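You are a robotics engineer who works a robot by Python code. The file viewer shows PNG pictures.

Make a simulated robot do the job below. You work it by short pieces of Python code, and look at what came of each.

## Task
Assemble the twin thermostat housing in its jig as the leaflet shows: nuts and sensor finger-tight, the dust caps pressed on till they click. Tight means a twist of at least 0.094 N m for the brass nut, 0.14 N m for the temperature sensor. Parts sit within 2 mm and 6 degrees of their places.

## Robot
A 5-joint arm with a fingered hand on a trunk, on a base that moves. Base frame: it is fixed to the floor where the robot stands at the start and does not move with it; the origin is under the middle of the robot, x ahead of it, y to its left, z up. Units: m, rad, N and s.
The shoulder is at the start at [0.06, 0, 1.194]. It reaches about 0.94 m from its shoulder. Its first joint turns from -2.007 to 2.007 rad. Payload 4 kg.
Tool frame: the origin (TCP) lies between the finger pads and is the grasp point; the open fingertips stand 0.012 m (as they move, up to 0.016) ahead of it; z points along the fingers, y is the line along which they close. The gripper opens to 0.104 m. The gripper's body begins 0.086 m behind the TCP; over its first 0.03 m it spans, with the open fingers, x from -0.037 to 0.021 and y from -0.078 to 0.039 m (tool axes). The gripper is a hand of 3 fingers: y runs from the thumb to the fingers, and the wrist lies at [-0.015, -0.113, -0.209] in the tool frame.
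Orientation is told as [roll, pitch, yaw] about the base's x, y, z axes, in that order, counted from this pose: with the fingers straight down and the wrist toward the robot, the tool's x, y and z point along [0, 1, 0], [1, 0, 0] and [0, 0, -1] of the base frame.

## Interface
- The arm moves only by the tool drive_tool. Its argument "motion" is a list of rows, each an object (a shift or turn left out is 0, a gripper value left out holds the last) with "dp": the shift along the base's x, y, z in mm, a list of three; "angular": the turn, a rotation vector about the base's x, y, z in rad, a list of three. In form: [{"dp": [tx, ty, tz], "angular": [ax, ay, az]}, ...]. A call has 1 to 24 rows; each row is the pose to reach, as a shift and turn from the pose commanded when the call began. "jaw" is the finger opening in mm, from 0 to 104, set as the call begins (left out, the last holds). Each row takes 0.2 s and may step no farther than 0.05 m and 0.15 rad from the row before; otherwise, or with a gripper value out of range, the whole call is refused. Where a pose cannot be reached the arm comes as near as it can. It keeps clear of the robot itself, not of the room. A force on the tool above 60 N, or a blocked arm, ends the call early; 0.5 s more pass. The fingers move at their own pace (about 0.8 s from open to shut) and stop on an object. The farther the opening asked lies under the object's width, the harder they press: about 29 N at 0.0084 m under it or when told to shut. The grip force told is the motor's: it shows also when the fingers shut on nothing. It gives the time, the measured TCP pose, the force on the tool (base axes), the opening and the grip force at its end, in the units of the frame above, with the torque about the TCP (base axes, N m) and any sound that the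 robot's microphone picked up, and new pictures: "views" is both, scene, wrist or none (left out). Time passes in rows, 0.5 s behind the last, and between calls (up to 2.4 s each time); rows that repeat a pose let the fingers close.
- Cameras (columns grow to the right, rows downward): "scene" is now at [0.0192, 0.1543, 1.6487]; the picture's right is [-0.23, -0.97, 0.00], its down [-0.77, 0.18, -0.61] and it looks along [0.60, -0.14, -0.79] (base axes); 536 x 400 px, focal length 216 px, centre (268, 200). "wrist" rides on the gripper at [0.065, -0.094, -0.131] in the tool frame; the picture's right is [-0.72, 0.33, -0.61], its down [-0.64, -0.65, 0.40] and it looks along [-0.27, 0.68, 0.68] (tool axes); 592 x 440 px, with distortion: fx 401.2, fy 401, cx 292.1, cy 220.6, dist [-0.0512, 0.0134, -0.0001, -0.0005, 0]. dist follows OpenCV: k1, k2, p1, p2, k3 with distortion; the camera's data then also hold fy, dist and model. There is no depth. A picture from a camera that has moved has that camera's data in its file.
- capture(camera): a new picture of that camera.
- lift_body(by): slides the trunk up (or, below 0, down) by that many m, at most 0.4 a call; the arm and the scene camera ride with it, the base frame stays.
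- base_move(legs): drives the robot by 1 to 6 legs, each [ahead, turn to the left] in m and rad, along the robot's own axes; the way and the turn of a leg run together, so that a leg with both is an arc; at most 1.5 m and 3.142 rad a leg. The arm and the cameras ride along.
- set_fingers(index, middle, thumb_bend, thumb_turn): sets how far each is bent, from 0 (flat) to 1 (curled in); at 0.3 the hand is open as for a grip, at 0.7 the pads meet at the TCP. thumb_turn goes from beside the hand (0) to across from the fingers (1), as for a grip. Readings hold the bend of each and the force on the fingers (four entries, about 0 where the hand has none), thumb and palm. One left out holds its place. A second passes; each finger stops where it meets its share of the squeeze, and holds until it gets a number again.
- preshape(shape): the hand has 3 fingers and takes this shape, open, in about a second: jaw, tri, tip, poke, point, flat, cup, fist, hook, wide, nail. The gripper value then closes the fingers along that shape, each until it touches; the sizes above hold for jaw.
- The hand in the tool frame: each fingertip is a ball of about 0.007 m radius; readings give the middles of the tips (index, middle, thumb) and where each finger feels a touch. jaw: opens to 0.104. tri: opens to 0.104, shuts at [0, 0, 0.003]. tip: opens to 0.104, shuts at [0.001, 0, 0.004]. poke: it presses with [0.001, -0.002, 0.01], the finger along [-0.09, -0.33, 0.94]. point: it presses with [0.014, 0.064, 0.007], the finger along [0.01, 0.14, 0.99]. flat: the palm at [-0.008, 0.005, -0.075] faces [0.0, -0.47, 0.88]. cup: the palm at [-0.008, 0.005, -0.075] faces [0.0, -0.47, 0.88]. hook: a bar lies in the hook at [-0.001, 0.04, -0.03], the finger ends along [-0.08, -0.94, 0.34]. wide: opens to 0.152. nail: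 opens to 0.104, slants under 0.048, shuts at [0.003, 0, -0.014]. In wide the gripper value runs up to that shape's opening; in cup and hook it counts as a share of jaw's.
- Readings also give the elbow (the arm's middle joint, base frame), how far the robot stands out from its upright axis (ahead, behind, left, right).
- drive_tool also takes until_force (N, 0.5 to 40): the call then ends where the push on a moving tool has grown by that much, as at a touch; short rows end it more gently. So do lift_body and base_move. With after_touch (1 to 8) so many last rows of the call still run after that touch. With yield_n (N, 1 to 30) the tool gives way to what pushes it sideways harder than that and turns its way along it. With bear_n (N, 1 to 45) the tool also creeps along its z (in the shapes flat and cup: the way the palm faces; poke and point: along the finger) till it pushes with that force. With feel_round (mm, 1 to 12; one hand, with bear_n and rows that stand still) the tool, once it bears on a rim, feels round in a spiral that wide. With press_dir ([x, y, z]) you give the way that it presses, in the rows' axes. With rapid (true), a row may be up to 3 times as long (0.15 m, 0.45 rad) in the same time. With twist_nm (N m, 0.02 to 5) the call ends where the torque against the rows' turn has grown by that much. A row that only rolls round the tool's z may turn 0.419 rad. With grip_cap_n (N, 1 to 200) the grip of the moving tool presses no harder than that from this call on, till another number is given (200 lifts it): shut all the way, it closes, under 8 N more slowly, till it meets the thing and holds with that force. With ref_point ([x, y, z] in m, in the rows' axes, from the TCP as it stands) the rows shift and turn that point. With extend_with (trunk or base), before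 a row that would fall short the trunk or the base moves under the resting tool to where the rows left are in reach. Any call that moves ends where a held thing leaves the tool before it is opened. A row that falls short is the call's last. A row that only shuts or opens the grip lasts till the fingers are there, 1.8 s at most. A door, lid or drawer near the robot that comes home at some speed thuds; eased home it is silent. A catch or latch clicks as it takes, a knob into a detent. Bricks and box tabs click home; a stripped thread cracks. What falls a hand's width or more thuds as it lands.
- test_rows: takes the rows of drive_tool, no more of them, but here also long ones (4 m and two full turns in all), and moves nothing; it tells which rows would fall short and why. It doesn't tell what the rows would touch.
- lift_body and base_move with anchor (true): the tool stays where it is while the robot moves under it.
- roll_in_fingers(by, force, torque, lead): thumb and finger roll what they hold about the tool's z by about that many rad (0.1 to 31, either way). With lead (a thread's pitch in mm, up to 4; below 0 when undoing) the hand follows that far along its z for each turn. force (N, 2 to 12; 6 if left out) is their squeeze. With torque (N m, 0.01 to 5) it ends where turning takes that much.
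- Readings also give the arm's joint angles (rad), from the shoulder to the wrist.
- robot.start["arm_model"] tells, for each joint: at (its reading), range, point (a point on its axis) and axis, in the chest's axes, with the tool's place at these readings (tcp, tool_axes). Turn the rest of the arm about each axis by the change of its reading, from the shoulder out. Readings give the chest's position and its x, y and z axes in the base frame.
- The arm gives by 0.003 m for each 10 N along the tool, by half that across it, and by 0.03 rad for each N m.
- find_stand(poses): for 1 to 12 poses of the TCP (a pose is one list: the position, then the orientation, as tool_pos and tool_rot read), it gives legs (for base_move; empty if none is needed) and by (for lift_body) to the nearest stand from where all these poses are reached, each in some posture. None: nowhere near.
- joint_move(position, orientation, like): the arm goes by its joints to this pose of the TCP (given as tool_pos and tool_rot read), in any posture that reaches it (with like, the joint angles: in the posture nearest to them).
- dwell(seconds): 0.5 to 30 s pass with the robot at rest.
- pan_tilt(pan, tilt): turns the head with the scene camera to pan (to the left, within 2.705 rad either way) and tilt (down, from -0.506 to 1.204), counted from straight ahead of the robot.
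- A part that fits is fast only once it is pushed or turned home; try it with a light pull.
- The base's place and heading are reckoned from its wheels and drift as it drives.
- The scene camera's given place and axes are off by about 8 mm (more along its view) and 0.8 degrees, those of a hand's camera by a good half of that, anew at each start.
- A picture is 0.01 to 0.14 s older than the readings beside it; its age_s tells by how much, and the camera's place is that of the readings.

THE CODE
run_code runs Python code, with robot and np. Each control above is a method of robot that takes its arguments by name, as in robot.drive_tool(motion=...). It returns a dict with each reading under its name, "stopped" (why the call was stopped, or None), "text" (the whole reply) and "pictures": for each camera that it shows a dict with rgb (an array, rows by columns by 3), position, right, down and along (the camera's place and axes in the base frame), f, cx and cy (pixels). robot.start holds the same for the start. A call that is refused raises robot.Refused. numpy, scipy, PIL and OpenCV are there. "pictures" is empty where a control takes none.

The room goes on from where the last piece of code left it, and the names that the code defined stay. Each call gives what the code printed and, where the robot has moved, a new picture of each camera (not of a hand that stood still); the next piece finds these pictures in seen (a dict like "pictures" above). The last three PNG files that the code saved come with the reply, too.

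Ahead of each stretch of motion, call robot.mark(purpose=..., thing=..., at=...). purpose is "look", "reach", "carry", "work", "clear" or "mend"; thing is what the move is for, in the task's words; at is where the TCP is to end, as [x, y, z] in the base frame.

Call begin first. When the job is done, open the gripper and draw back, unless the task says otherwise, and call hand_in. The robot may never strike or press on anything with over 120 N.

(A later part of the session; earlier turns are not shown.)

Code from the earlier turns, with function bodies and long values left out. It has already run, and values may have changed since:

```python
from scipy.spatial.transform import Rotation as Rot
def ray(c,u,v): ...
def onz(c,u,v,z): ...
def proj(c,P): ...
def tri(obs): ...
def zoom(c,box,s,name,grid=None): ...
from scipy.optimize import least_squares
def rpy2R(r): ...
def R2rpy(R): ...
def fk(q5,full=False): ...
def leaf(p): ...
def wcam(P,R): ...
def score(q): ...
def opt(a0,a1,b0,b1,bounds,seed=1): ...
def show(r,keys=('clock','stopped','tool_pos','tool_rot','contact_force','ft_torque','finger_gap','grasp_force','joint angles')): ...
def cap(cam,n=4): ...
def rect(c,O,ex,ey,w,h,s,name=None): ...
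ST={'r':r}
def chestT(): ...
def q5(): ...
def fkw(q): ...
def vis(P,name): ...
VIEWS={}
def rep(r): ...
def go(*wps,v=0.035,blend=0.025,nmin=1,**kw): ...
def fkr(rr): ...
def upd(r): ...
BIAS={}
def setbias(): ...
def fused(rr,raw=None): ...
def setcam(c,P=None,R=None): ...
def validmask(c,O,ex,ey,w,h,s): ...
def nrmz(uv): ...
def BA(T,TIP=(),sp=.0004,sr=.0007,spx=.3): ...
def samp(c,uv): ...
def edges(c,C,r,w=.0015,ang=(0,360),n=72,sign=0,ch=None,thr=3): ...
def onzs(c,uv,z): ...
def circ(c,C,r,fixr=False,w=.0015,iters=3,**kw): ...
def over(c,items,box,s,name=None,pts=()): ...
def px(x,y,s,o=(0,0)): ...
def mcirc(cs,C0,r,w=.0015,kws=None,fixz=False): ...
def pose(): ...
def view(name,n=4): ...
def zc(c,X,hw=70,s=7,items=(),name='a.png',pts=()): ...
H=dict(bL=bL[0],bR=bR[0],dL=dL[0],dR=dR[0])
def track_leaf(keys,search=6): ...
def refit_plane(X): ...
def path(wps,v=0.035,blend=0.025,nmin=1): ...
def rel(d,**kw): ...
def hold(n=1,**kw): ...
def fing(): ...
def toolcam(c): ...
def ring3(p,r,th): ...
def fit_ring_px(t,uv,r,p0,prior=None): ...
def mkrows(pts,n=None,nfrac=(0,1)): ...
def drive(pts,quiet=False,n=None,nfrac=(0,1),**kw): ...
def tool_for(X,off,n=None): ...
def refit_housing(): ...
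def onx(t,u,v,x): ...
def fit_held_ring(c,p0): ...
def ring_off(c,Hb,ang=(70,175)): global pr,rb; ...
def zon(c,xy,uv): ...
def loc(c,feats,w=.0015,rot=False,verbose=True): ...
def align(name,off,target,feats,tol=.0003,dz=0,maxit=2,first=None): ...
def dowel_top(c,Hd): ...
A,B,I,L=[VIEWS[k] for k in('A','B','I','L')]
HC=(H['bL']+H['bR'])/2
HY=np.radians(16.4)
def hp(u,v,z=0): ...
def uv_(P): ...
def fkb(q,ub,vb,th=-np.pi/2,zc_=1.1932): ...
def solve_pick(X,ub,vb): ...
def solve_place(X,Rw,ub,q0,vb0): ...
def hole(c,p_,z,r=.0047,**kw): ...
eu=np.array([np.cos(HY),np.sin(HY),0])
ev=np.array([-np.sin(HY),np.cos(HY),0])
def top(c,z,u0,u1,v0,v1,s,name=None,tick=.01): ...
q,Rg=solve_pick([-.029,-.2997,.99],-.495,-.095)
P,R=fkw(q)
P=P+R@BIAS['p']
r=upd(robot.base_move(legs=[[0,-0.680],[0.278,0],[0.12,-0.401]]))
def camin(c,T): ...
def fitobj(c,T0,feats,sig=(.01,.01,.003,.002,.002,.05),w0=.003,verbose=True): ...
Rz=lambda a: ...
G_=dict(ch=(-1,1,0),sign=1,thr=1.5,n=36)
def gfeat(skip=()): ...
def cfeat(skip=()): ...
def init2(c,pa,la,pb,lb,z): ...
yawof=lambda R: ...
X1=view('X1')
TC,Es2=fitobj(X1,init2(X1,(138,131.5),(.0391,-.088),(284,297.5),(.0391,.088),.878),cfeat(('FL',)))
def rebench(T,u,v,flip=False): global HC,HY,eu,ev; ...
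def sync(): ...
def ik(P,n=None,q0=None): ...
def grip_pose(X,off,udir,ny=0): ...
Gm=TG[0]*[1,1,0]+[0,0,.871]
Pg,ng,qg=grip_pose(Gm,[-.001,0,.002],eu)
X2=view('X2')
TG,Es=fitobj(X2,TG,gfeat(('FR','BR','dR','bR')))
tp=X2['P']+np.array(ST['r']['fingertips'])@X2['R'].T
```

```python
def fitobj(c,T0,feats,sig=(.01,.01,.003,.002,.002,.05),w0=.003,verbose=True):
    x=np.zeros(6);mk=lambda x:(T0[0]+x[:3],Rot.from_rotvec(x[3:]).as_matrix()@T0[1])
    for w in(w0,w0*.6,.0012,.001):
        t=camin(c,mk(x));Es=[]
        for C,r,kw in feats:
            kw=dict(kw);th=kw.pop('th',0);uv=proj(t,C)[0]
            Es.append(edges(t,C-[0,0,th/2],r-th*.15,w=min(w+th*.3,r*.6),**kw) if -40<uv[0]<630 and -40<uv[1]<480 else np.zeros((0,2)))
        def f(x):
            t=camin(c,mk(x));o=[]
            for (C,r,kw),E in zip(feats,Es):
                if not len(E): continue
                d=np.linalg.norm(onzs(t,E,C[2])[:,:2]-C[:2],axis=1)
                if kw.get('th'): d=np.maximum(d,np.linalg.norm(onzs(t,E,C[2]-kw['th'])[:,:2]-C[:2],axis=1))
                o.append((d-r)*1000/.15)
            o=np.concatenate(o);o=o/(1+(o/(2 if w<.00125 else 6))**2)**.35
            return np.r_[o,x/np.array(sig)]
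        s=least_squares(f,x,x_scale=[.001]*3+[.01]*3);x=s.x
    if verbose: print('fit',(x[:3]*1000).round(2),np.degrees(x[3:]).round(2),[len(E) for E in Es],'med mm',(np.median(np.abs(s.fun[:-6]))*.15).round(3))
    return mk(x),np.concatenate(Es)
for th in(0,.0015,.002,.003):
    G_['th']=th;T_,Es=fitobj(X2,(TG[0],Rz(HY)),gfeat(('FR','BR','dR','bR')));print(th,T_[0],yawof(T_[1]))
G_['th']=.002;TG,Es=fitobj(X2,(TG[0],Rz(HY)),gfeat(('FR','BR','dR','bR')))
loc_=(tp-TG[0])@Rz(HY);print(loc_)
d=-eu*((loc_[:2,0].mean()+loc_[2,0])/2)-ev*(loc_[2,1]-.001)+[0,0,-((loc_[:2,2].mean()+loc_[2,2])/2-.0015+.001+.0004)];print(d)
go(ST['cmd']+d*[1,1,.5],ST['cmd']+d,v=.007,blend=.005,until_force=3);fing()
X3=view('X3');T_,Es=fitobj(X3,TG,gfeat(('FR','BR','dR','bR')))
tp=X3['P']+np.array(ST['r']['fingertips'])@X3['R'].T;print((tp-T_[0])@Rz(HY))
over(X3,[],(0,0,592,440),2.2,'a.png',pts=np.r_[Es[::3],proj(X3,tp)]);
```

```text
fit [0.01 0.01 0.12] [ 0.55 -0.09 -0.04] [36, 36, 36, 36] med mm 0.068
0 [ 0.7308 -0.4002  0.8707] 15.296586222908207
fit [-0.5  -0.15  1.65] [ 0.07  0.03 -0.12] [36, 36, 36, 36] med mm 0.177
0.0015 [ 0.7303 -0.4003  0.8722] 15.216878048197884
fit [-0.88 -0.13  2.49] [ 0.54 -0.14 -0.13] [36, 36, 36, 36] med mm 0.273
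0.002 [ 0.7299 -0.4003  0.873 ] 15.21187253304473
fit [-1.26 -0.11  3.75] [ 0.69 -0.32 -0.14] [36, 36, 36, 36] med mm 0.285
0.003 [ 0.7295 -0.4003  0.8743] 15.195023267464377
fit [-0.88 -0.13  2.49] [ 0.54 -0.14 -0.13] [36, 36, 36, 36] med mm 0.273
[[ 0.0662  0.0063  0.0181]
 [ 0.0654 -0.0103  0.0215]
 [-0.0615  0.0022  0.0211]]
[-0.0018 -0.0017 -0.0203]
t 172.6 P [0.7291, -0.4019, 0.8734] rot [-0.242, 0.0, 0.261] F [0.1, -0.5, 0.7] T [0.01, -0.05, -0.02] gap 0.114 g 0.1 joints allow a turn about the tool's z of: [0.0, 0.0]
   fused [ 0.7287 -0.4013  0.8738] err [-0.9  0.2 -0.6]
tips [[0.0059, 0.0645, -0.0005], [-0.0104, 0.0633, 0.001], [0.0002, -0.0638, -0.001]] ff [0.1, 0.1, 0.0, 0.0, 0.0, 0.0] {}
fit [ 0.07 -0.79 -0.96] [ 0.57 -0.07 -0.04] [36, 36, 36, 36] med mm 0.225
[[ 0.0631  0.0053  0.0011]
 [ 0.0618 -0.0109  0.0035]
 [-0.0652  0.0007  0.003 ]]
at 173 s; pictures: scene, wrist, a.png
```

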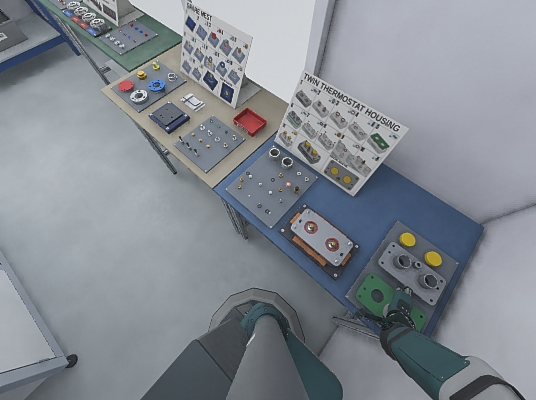

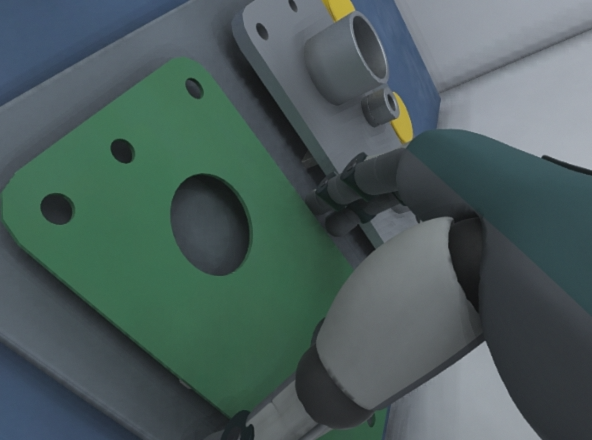

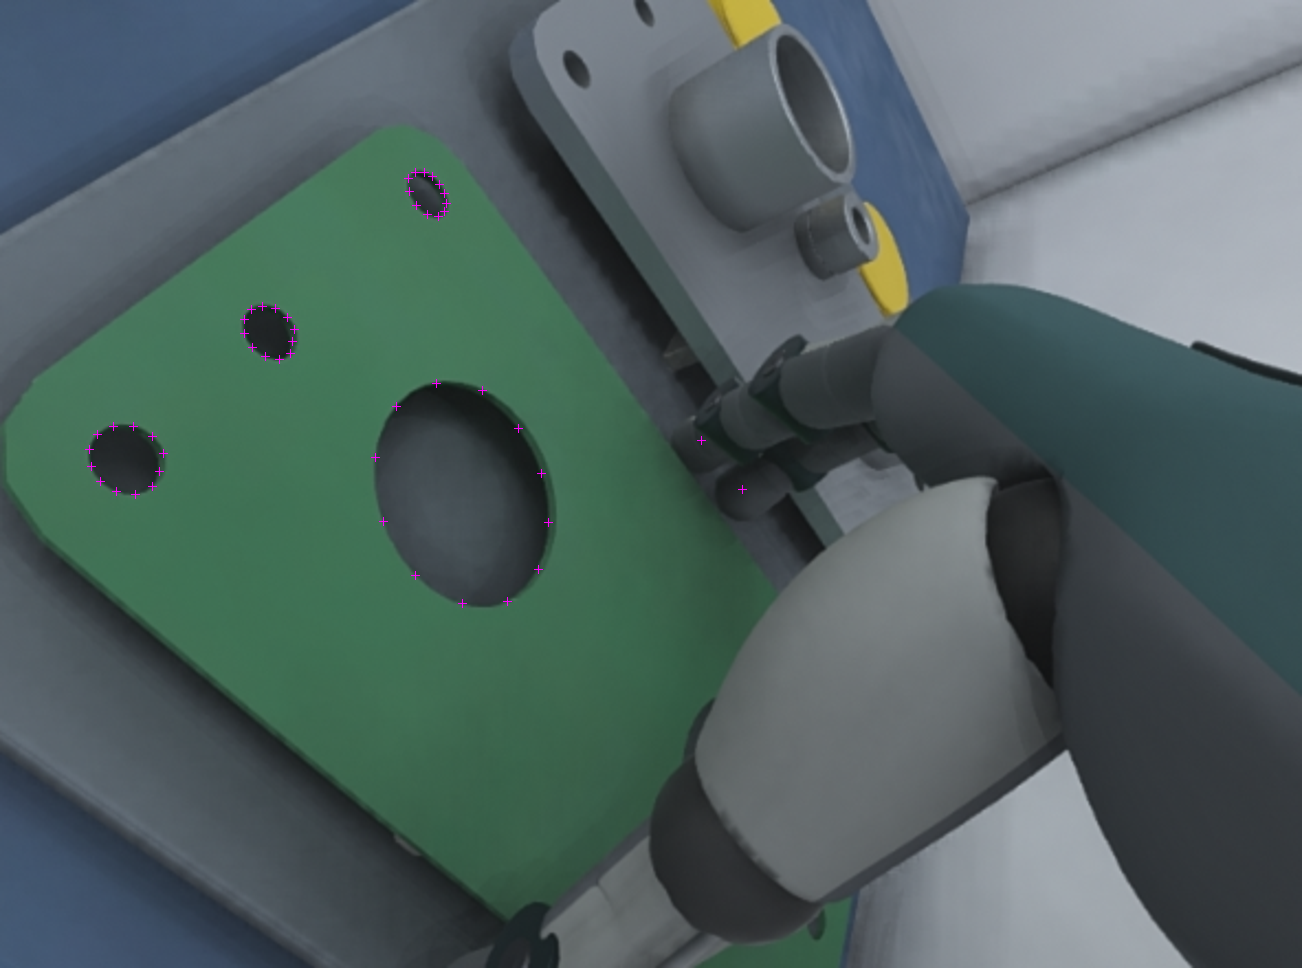

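```python
G_['th']=0
drive([ST['cmd']+eu*.001+[0,0,-.0012]],quiet=True)
hold(3,jaw=0,grip_cap_n=10);fing()
X4=view('X4',3);T4,Es=fitobj(X4,(T_[0]-[0,0,.001],Rz(HY)),gfeat(('FR','BR','dR','bR')),sig=(.01,.01,.003,.02,.02,.05))
tp=X4['P']+np.array(ST['r']['fingertips'])@X4['R'].T;print((tp-T4[0])@Rz(HY))
robot.mark(purpose='carry',thing='the gasket',at=hp(0,0,.003).tolist())
P0=ST['cmd'].copy();drive([P0+[0,0,z] for z in(.002,.006,.012,.02,.025)]);fing()
X5=view('X5',3);T5,Es=fitobj(X5,(T4[0]+X5['P']-X4['P'],Rz(HY)),gfeat(('FR','BR','dR','bR')),sig=(.01,.01,.01,.1,.1,.05),w0=.004)
over(X5,[],(0,0,592,440),2.2,'a.png',pts=Es[::3]);
```

```text
t 174.6 P [0.7303, -0.4009, 0.8743] rot [-0.24, 0.002, 0.261] F [0.7, 0.0, 4.7] T [-0.02, 0.1, -0.01] gap 0.1009 g 9.7 mean force: [0.59, 0.29, 1.74] touch: [[0.0068, 0.0513, 0.0001], [-0.0115, 0.0515, 0.0047], [0.0, -0.0541, 0.0011]] joints allow a turn about the tool's z of: [0.0, 0.0]
   fused [ 0.7307 -0.4004  0.8746] err [0.1 0.8 1.4]
tips [[0.0063, 0.0577, 0.0029], [-0.0111, 0.0572, 0.0029], [0.0, -0.0591, 0.0018]] ff [6.4, 4.8, 0.0, 0.0, 10.3, 0.0] {'touch': [[0.0068, 0.0513, 0.0001], [-0.0115, 0.0515, 0.0047], [0.0, -0.0541, 0.0011]]}
fit [-0.47  0.06 -0.59] [ 1.32  0.29 -0.34] [36, 36, 36, 36] med mm 0.081
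[[ 0.0589  0.0055 -0.0001]
 [ 0.0583 -0.0114  0.004 ]
 [-0.058   0.0002  0.0026]]
t 176.1 P [0.7291, -0.4018, 0.8887] rot [-0.242, 0.0, 0.261] F [0.4, 0.1, 0.0] T [-0.03, 0.02, -0.02] gap 0.0846 g 9.9 joints allow a turn about the tool's z of: [0.0, 0.0] stopped in row 5: the held thing left the tool; the commanded pose is now the measured one
   fused [ 0.73   -0.4014  0.8895] err [0. 0. 0.]
tips [[0.0057, 0.0428, 0.005], [-0.0107, 0.0468, 0.0037], [-0.0002, -0.0408, 0.005]] ff [0.0, 0.0, 0.0, 0.0, 0.0, 0.1] {}
fit [ -0.04  -0.3  -15.38] [ 1.36  0.3  -0.65] [36, 36, 36, 36] med mm 0.071
at 178 s; pictures: scene, wrist, a.png
```

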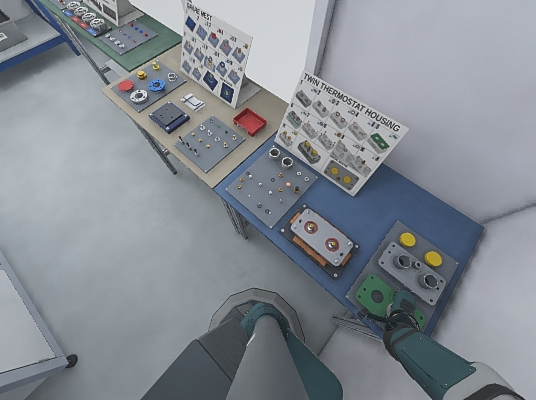

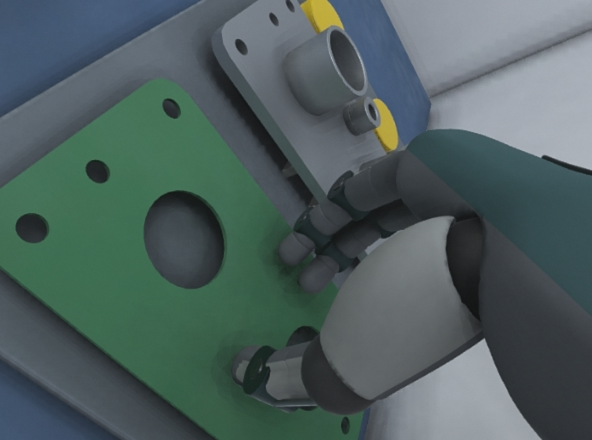

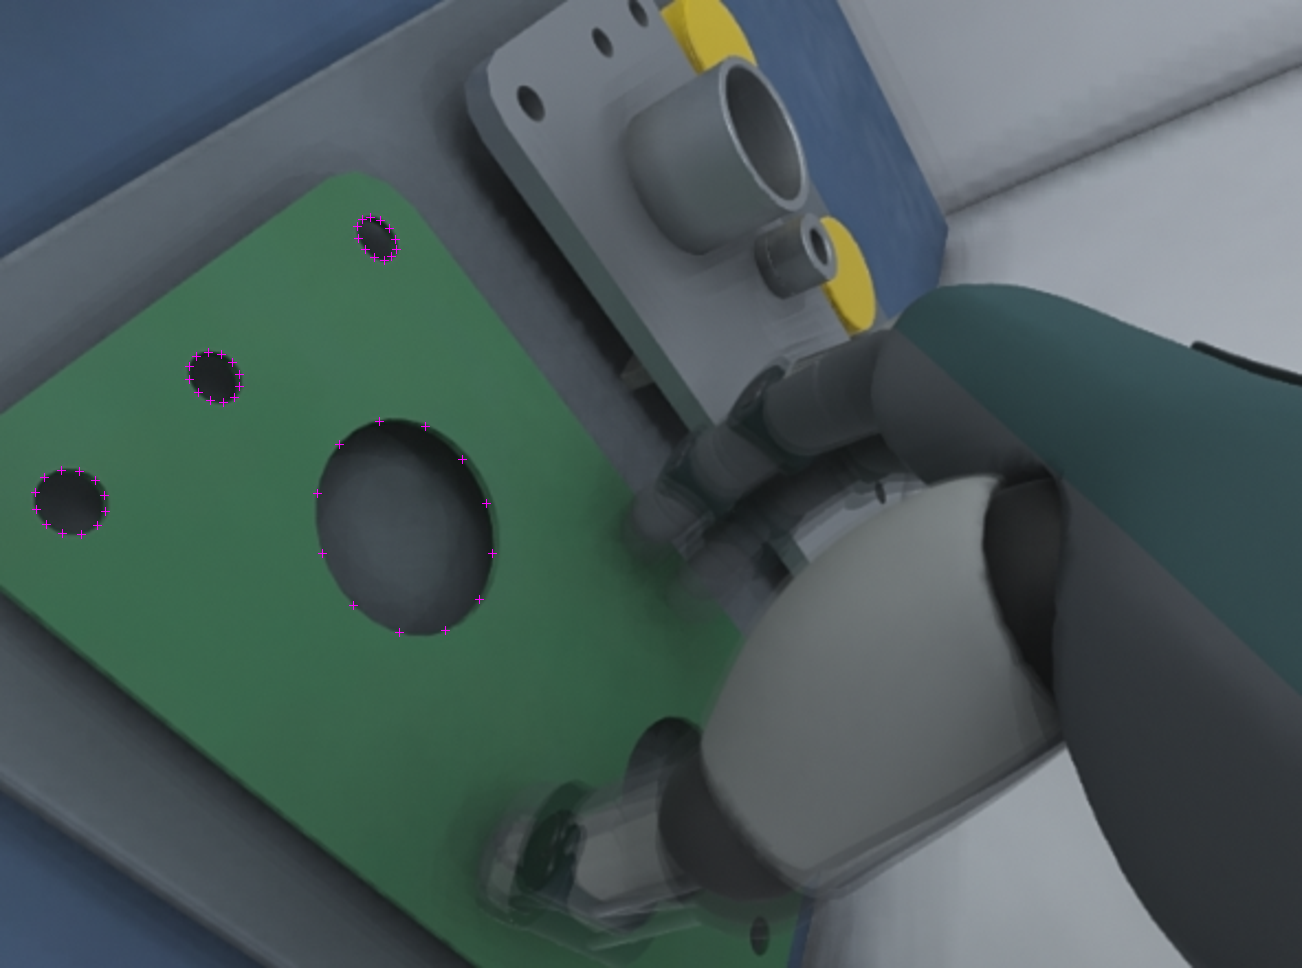

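```python
robot.mark(purpose='mend',thing='the gasket',at=(TG[0]*[1,1,0]+[0,0,.871]).tolist())
hold(2,jaw=111);fing()
X5=view('X5',3);T5,Es=fitobj(X5,(T4[0],Rz(HY)),gfeat(('FR','BR','dR','bR')));print(T5[0],yawof(T5[1]))
Pg,ng,qg=grip_pose(T5[0]*[1,1,0]+[0,0,.871],[-.001,-.0007,0],Rz(np.radians(yawof(T5[1])))[:,0],ny=-.012);print(Pg,ng)
dcor=ST['cmd']-X5['P'];dcor[2]=0
go(Pg+dcor+[0,0,.012],Pg+dcor+[0,0,.003],n=ng,v=.007,blend=.004,until_force=2.5);fing()
X3=view('X3',3);T_,Es=fitobj(X3,T5,gfeat(('FR','BR','dR','bR')))
tp=X3['P']+np.array(ST['r']['fingertips'])@X3['R'].T;print((tp-T_[0])@Rz(HY),T_[0])
```

```text
t 179.5 P [0.7291, -0.4018, 0.8889] rot [-0.242, 0.0, 0.261] F [-0.7, 0.2, 0.1] T [0.0, 0.02, -0.01] gap 0.1084 g 0.0 mean force: [0.15, 0.05, -0.05] joints allow a turn about the tool's z of: [0.0, 0.0]
   fused [ 0.73   -0.4014  0.8896] err [-0.   0.   0.1]
tips [[0.0053, 0.0582, 0.003], [-0.0102, 0.0622, 0.0018], [0.0004, -0.0629, 0.0002]] ff [0.0, 0.0, 0.0, 0.0, 0.0, 0.1] {}
fit [-0.61 -1.64  0.85] [ 0.46 -0.13 -0.71] [36, 36, 36, 36] med mm 0.072
[ 0.7289 -0.4027  0.8713] 14.629160419483412
[ 0.7293 -0.4015  0.8708] [ 0.2396 -0.012   0.9708]
t 180.8 P [0.729, -0.4001, 0.8722] rot [-0.245, -0.011, 0.26] F [0.5, 0.3, 0.9] T [-0.01, 0.01, 0.02] gap 0.1093 g 0.0 joints allow a turn about the tool's z of: [0.0, 0.0]
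   fused [ 0.7299 -0.4006  0.8736] err [ 0.4  0.6 -0.2]
tips [[0.006, 0.0597, 0.002], [-0.0102, 0.0622, 0.0018], [0.0004, -0.0629, 0.0002]] ff [0.3, 0.0, 0.1, 0.0, 0.0, 0.0] {}
fit [-0.17  0.4  -1.27] [0.35 0.07 0.13] [36, 36, 36, 36] med mm 0.072
[[ 0.0612  0.0057  0.001 ]
 [ 0.0635 -0.01    0.0051]
 [-0.0615  0.0017  0.0028]] [ 0.7287 -0.4022  0.8701]
at 181 s; pictures: scene, wrist
```

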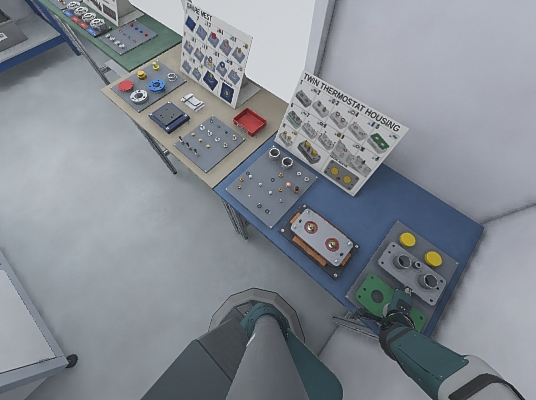

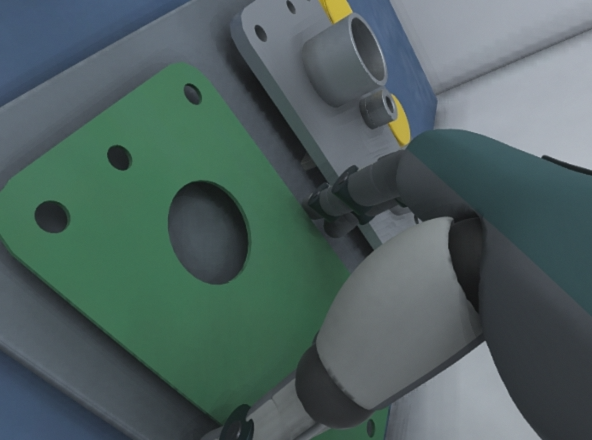

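```python
P0=ST['cmd'].copy()
drive([P0+[0,0,-z] for z in(.0015,.003,.0045,.0055)],until_force=2.5);fing()
hold(3,jaw=0,grip_cap_n=7);fing()
X4=view('X4',3);T4,Es=fitobj(X4,T_,gfeat(('FR','BR','dR','bR')),sig=(.01,.01,.003,.02,.02,.05))
tp=X4['P']+np.array(ST['r']['fingertips'])@X4['R'].T;print((tp-T4[0])@Rz(HY),T4[0])
```

```text
t 181.8 P [0.7293, -0.401, 0.8676] rot [-0.245, -0.011, 0.26] F [-0.6, -0.3, -0.2] T [0.02, 0.01, -0.01] gap 0.1108 g 0.1 joints allow a turn about the tool's z of: [0.0, 0.0]
   fused [ 0.7293 -0.401   0.8681] err [-0.2  0.3 -0.1]
tips [[0.0056, 0.0631, 0.0009], [-0.0102, 0.0622, 0.0018], [0.0004, -0.0629, 0.0002]] ff [0.0, 0.1, 0.0, 0.0, 0.1, 0.0] {}
t 182.9 P [0.7298, -0.401, 0.869] rot [-0.245, -0.013, 0.26] F [0.6, 1.5, 4.5] T [0.03, 0.01, -0.01] gap 0.1035 g 6.9 mean force: [0.28, 0.16, 1.62] touch: [[0.0073, 0.0522, -0.0039], [-0.0101, 0.0524, 0.0037], [0.0009, -0.0545, -0.0029]] joints allow a turn about the tool's z of: [0.0, 0.0]
   fused [ 0.7298 -0.4009  0.8695] err [0.3 0.4 1.2]
tips [[0.0075, 0.0593, 0.0023], [-0.0105, 0.0573, 0.0044], [0.0001, -0.0607, 0.0007]] ff [7.1, 1.7, 0.1, 0.0, 7.3, 0.1] {'touch': [[0.0073, 0.0522, -0.0039], [-0.0101, 0.0524, 0.0037], [0.0009, -0.0545, -0.0029]]}
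fit [-0.14 -0.04 -0.04] [0.62 0.51 0.2 ] [36, 36, 36, 36] med mm 0.088
[[ 0.0608  0.0071 -0.0036]
 [ 0.0586 -0.0109 -0.0013]
 [-0.0593  0.0013 -0.0017]] [ 0.7286 -0.4023  0.87  ]
at 183 s; pictures: scene, wrist
```

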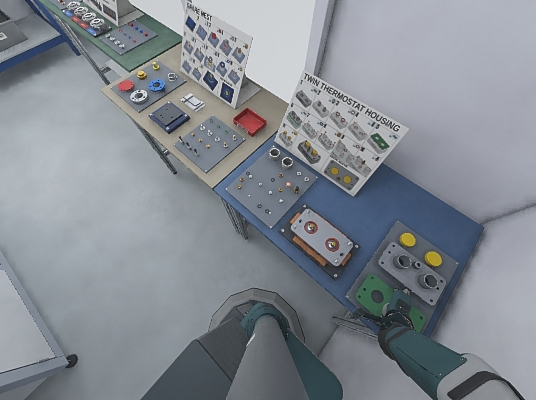

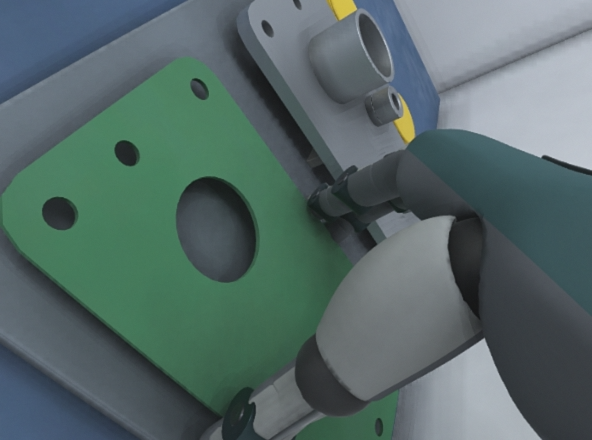

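```python
robot.mark(purpose='carry',thing='the gasket',at=hp(0,0,.003).tolist())
P0=ST['cmd'].copy();drive([P0+[0,0,z] for z in(.002,.005,.009,.014,.02)]);fing()
X5=view('X5',3);T5,Es=fitobj(X5,(T4[0]+X5['P']-X4['P'],T4[1]),gfeat(('FR','BR','dR','bR')),sig=(.01,.01,.01,.1,.1,.05),w0=.004)
over(X5,[],(0,0,592,440),2.2,'a.png',pts=Es[::3]);
```

```text
t 184.6 P [0.7284, -0.4005, 0.8873] rot [-0.245, -0.011, 0.26] F [0.3, -1.1, 0.4] T [0.01, 0.02, -0.01] gap 0.0888 g 0.1 joints allow a turn about the tool's z of: [0.0, 0.0] stopped in row 5: the held thing left the tool; the commanded pose is now the measured one
   fused [ 0.7284 -0.4008  0.8878] err [0. 0. 0.]
tips [[0.006, 0.0483, 0.0059], [-0.0113, 0.048, 0.0043], [-0.0008, -0.0485, 0.0027]] ff [0.0, 0.0, 0.0, 0.1, 0.1, 0.0] {}
fit [ -3.67  -2.14 -17.77] [-0.28 -0.32  0.81] [36, 36, 36, 36] med mm 0.072
at 186 s; pictures: scene, wrist, a.png
```

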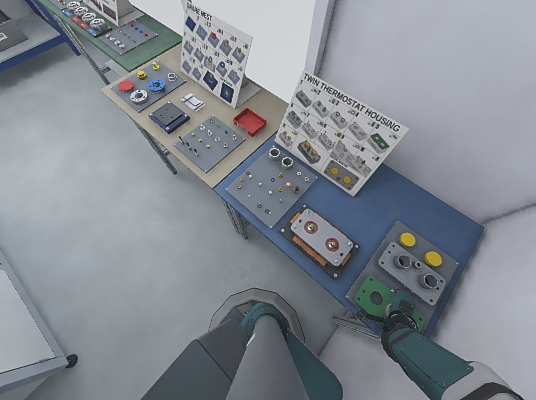

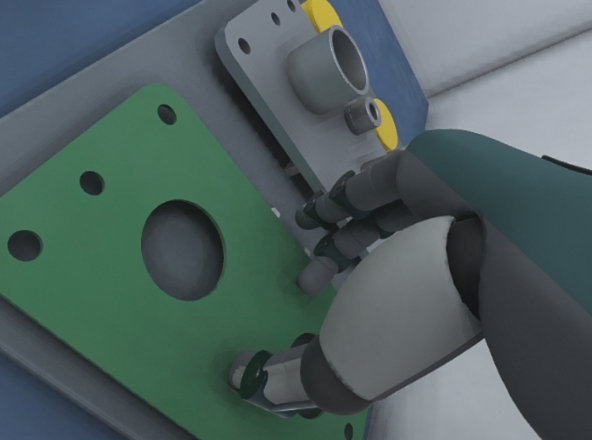

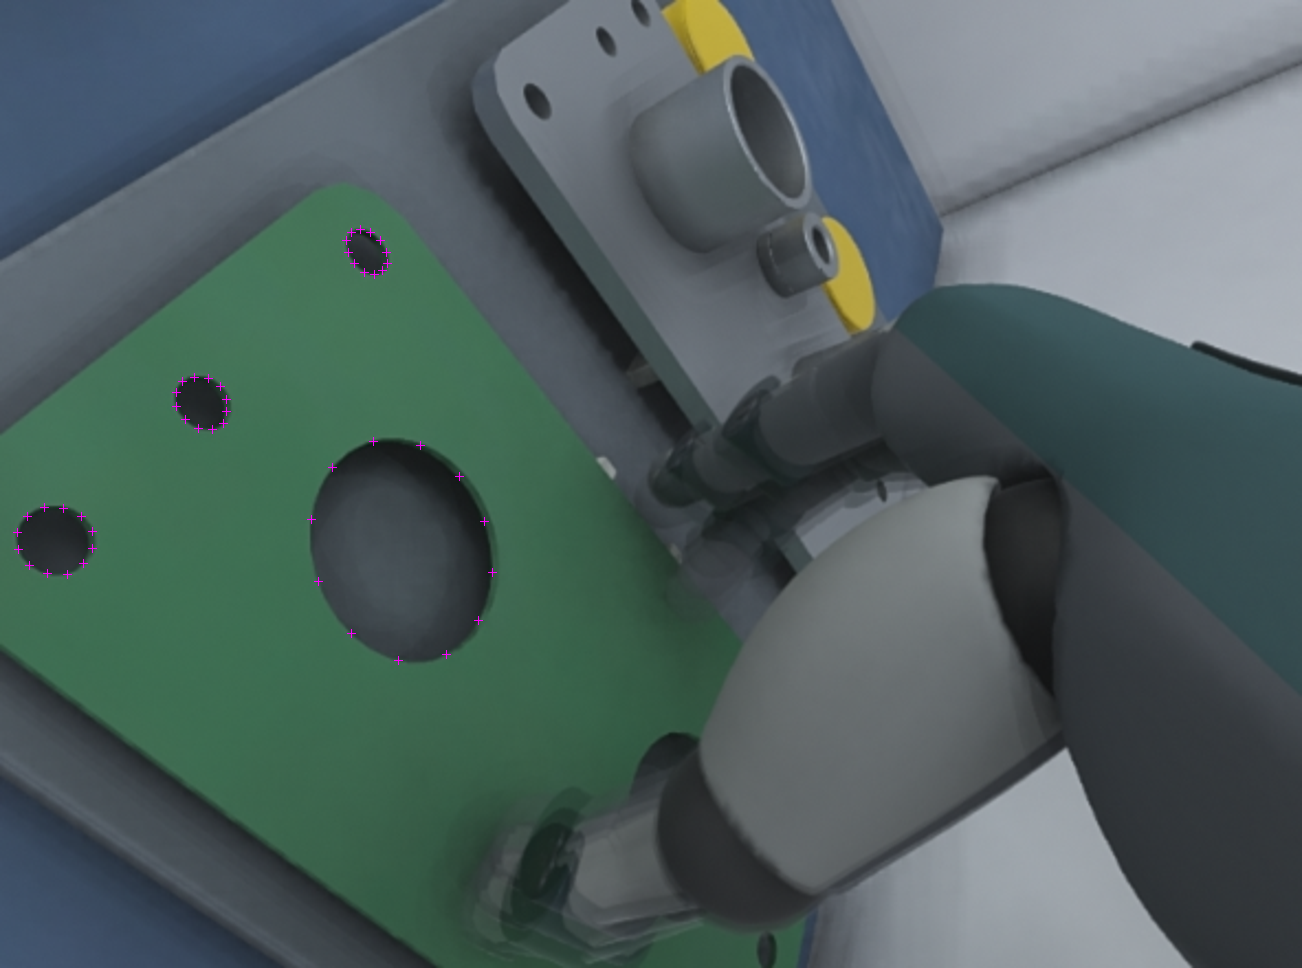

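```python
hold(2,jaw=112);fing()
X6=view('X6',3);T6,Es=fitobj(X6,(T5[0],Rz(HY)),gfeat(('FR','BR','dR','bR')));print(T6[0],yawof(T6[1]),uv_(T6[0]))
zoom(VIEWS['X4'],(285,140,405,260),8,'a.png',10)
zoom(VIEWS['X4'],(150,340,330,440),6,'b.png',10)
t=toolcam(A)
for nm,uv in(('dip',(312.5,198)),('pip',(339,183))):
    for x in(.013,.0145,.016,.0175,.019):
        o,d=ray(t,*uv);p_=o+d*(x-o[0])/d[0];print(nm,x,p_,np.hypot(p_[1]-.058,p_[2]-.0033).round(4))
SX=cap('scene',6);zoom(SX,(340,230,480,370),8,'c.png',10)
```

```text
t 189.5 P [0.7285, -0.4005, 0.8873] rot [-0.245, -0.011, 0.26] F [-0.6, 0.1, -1.1] T [-0.03, 0.01, -0.01] gap 0.1121 g 0.1 mean force: [-0.08, 0.07, -0.37] joints allow a turn about the tool's z of: [0.0, 0.0]
   fused [ 0.7281 -0.4007  0.8872] err [-0.3  0.  -0.6]
tips [[0.0062, 0.063, -0.0005], [-0.0117, 0.0635, 0.0023], [0.0, -0.0641, -0.0013]] ff [0.0, 0.0, 0.0, 0.0, 0.1, 0.1] {}
fit [-0.28  0.01  0.41] [ 0.54 -0.06  0.37] [36, 36, 36, 36] med mm 0.077
[ 0.7231 -0.4042  0.871 ] 15.711121844607218 [-0.0382 -0.3003  0.871 ]
dip 0.013 [ 0.013   0.0522 -0.009 ] 0.0136
dip 0.0145 [ 0.0145  0.0481 -0.0125] 0.0187
dip 0.016 [ 0.016   0.0439 -0.0161] 0.0239
dip 0.0175 [ 0.0175  0.0398 -0.0196] 0.0292
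dip 0.019 [ 0.019   0.0357 -0.0231] 0.0346
pip 0.013 [ 0.013   0.0488 -0.0292] 0.0338
pip 0.0145 [ 0.0145  0.0448 -0.0321] 0.0378
pip 0.016 [ 0.016   0.0407 -0.0351] 0.0421
pip 0.0175 [ 0.0175  0.0367 -0.038 ] 0.0465
pip 0.019 [ 0.019   0.0327 -0.0409] 0.051
at 190 s; pictures: scene, wrist, a.png, b.png, c.png
```

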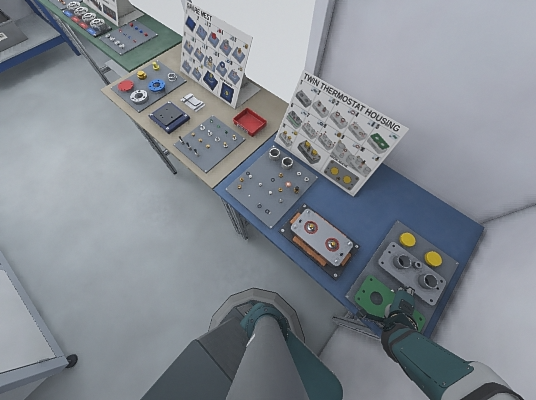

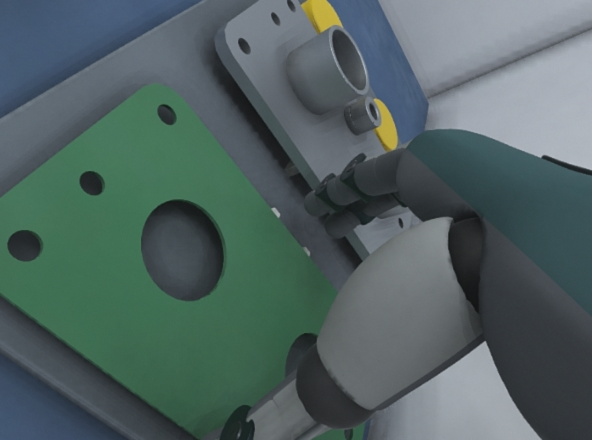

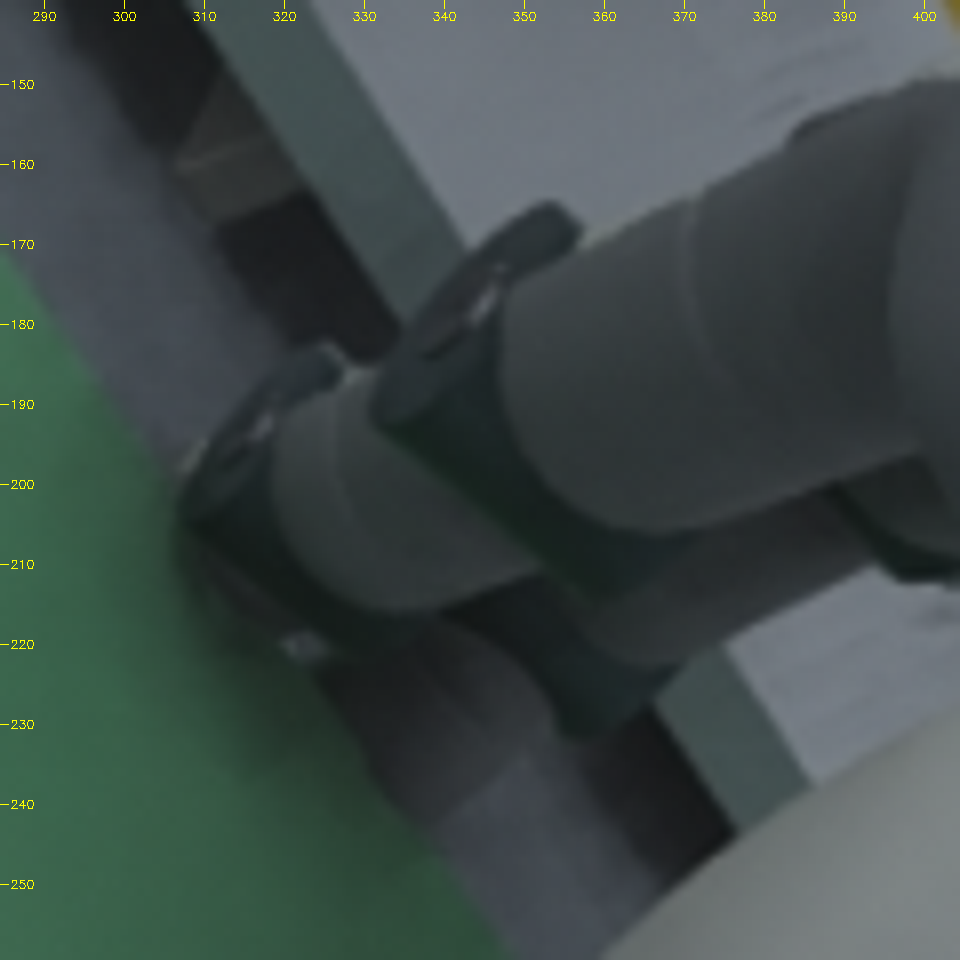

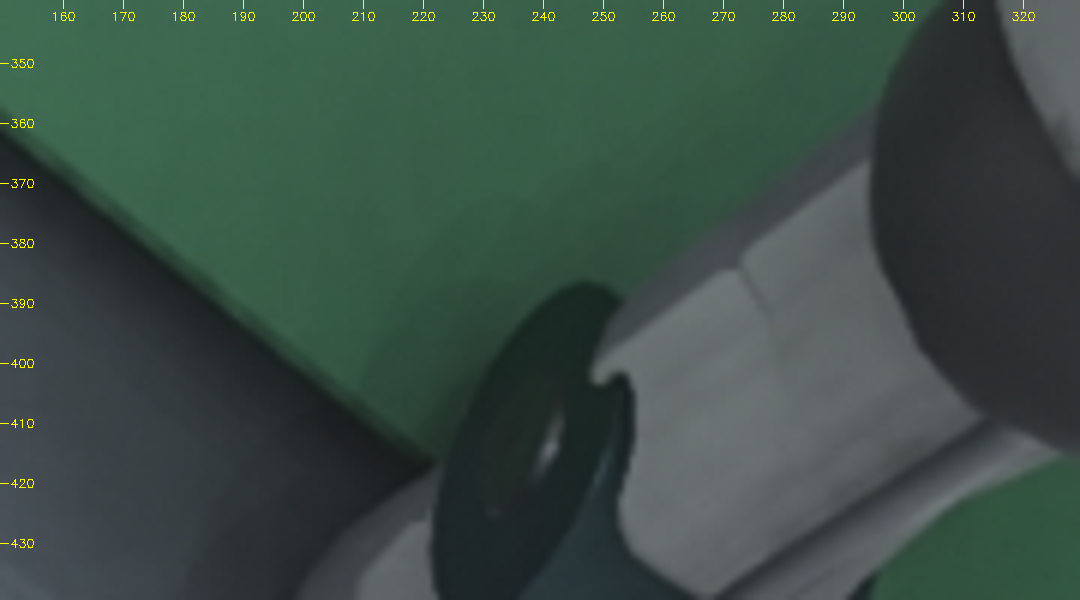

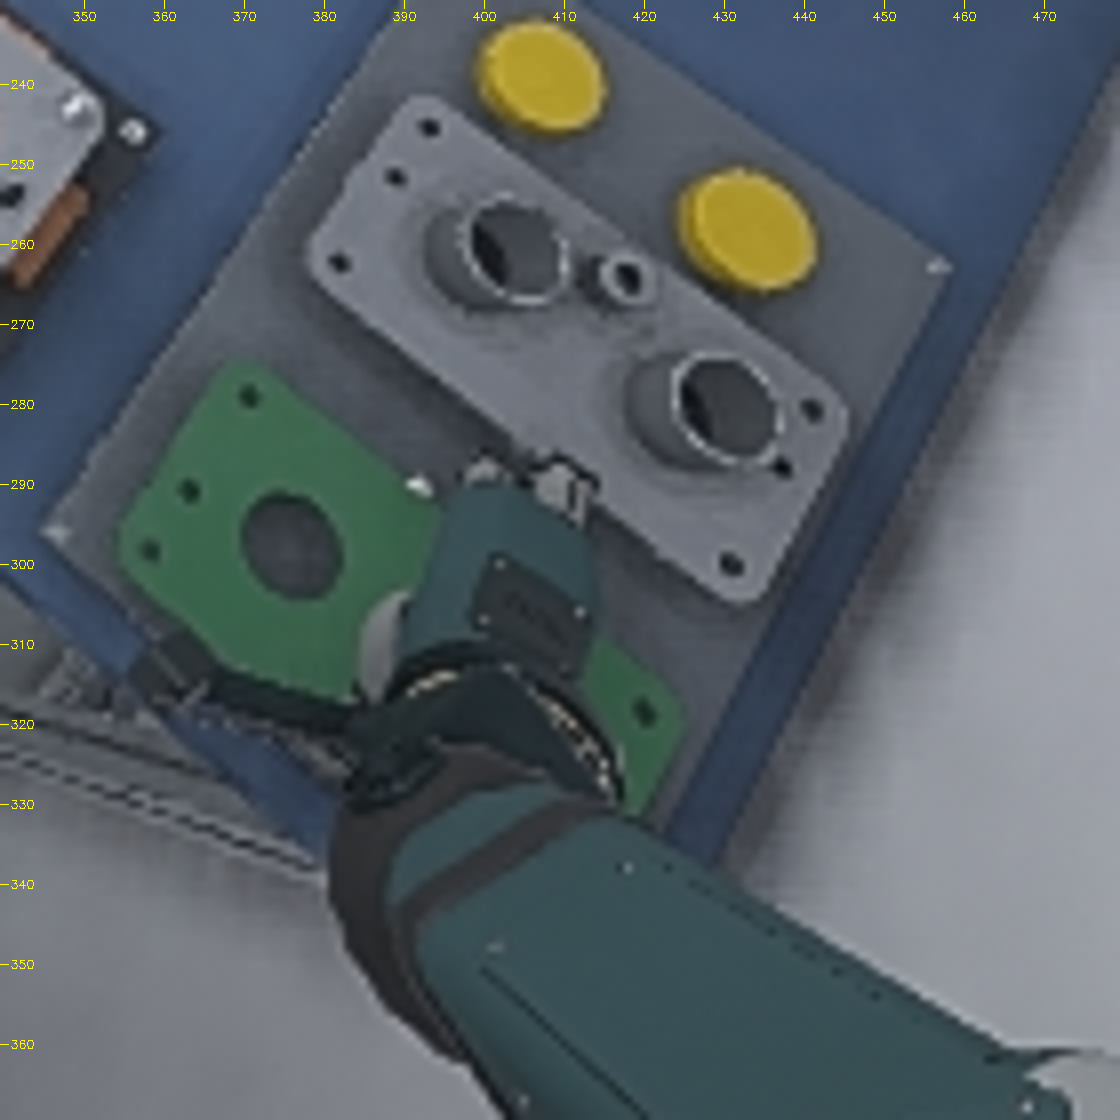

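```python
TG=(T6[0],Rz(np.radians(yawof(T6[1]))))
hc=TG[0]+TG[1]@[0,.046,0]
P_=hc.copy()
for i in range(4):
    q,R,e=ik(P_,[0,0,1]);obl=np.arccos(R[:,1]@TG[1][:,0]);web=.053/np.cos(obl)-.02
    P_=hc-R[:,1]*(.02+web/2)-R@[.0015,-.0005,0]
print(np.degrees(obl),web,P_)
robot.mark(purpose='mend',thing='the gasket',at=[P_[0],P_[1],.8625])
go(ST['cmd']+[0,0,.015],np.r_[P_[:2],.905],n=[0,0,1],nfrac=(.2,1),v=.02)
r=upd(robot.preshape(shape='nail'))
go(np.r_[P_[:2],.878],jaw=43,v=.008);fing()
X7=view('X7',3);T7,Es=fitobj(X7,TG,gfeat(('FR','BR','dR','bR','bL')))
tp=X7['P']+np.array(ST['r']['fingertips'])@X7['R'].T;print((tp-T7[0])@TG[1],T7[0])
over(X7,[(hc,.02)],(0,0,592,440),2.2,'a.png',pts=np.r_[Es[::3],proj(X7,tp)]);
```

```text
15.335025318066913 0.0349566814926624 [ 0.6737 -0.3617  0.871 ]
t 191.1 P [0.6734, -0.3602, 0.9037] rot [-0.002, 0.002, 0.01] F [-0.2, 0.1, 0.6] T [-0.01, 0.02, 0.02] gap 0.1121 g 0.1 joints allow a turn about the tool's z of: [0.0, 0.0]
   fused [ 0.6737 -0.3609  0.9039] err [ 0.   0.7 -1.1]
t 194.1 P [0.6733, -0.3614, 0.8759] rot [-0.004, 0.002, 0.01] F [-0.4, -0.9, 0.3] T [0.02, -0.01, 0.02] gap 0.0402 g 0.0 joints allow a turn about the tool's z of: [0.0, 0.0]
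   fused [ 0.674  -0.3618  0.8768] err [ 0.3 -0.1 -1.2]
tips [[0.0013, 0.026, -0.0144], [-0.0091, -0.0045, -0.0485], [0.0007, -0.03, -0.0145]] ff [0.0, 0.1, 0.0, 0.1, 0.0, 0.0] {}
fit [0.63 0.06 0.78] [ 0.12 -0.16  0.08] [36, 36, 36] med mm 0.066
[[-0.0112  0.0485  0.0196]
 [-0.0433  0.0465  0.0538]
 [-0.0654  0.0625  0.0198]] [ 0.7237 -0.4041  0.8718]
at 194 s; pictures: scene, wrist, a.png
```

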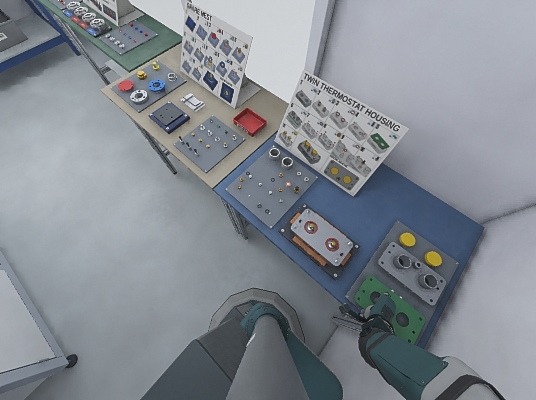

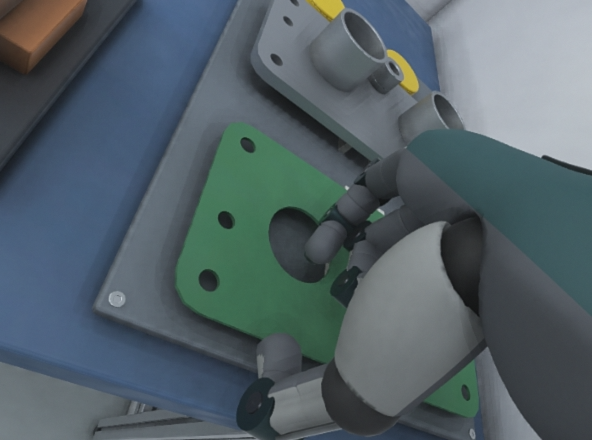

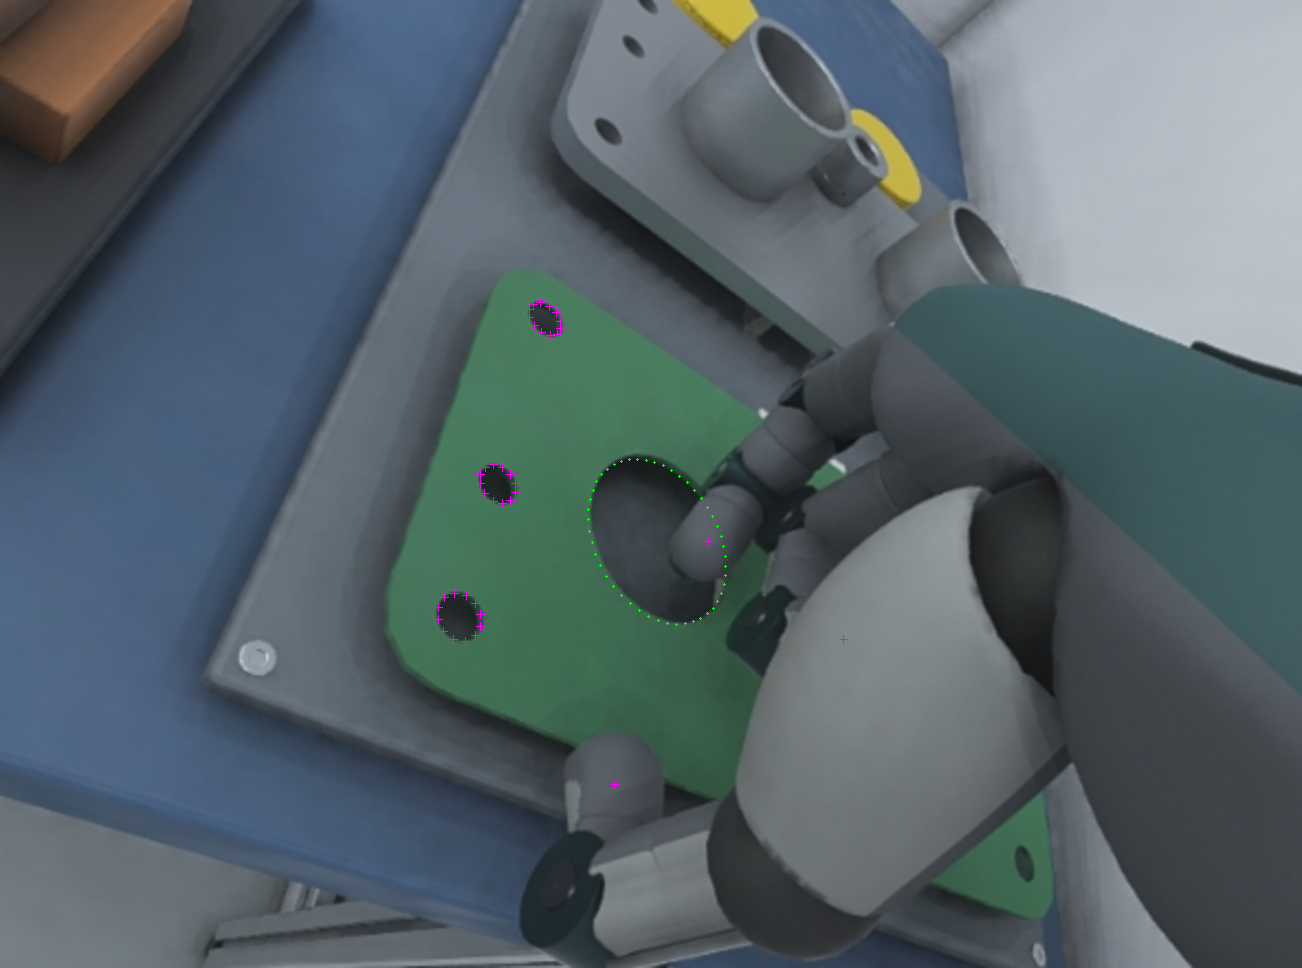

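```python
X8=view('X8');zoom(X8,(0,0,592,440),2,'a.png')
S=cap('scene');zoom(S,(0,0,536,400),2,'b.png')
T8,E=fitobj(X8,T7,gfeat());print(T8[0],yawof(T8[1]),X8['P'])
for t in ST['r']['fingertips']:
    w=X8['P']+X8['R']@np.array(t);print(t,(T8[1].T@(w-T8[0])).round(4))
```

```text
fit [-0.15  0.03  0.34] [-0.16 -0.02 -0.03] [36, 0, 36, 36, 36, 0, 30, 0] med mm 0.096
[ 0.7236 -0.4041  0.8721] 15.76368893520709 [ 0.6738 -0.3621  0.877 ]
[0.0013, 0.026, -0.0144] [-0.011   0.0484  0.0193]
[-0.0091, -0.0045, -0.0485] [-0.0429  0.0464  0.0536]
[0.0007, -0.03, -0.0145] [-0.0652  0.0624  0.0197]
at 194 s; pictures: a.png, b.png
```

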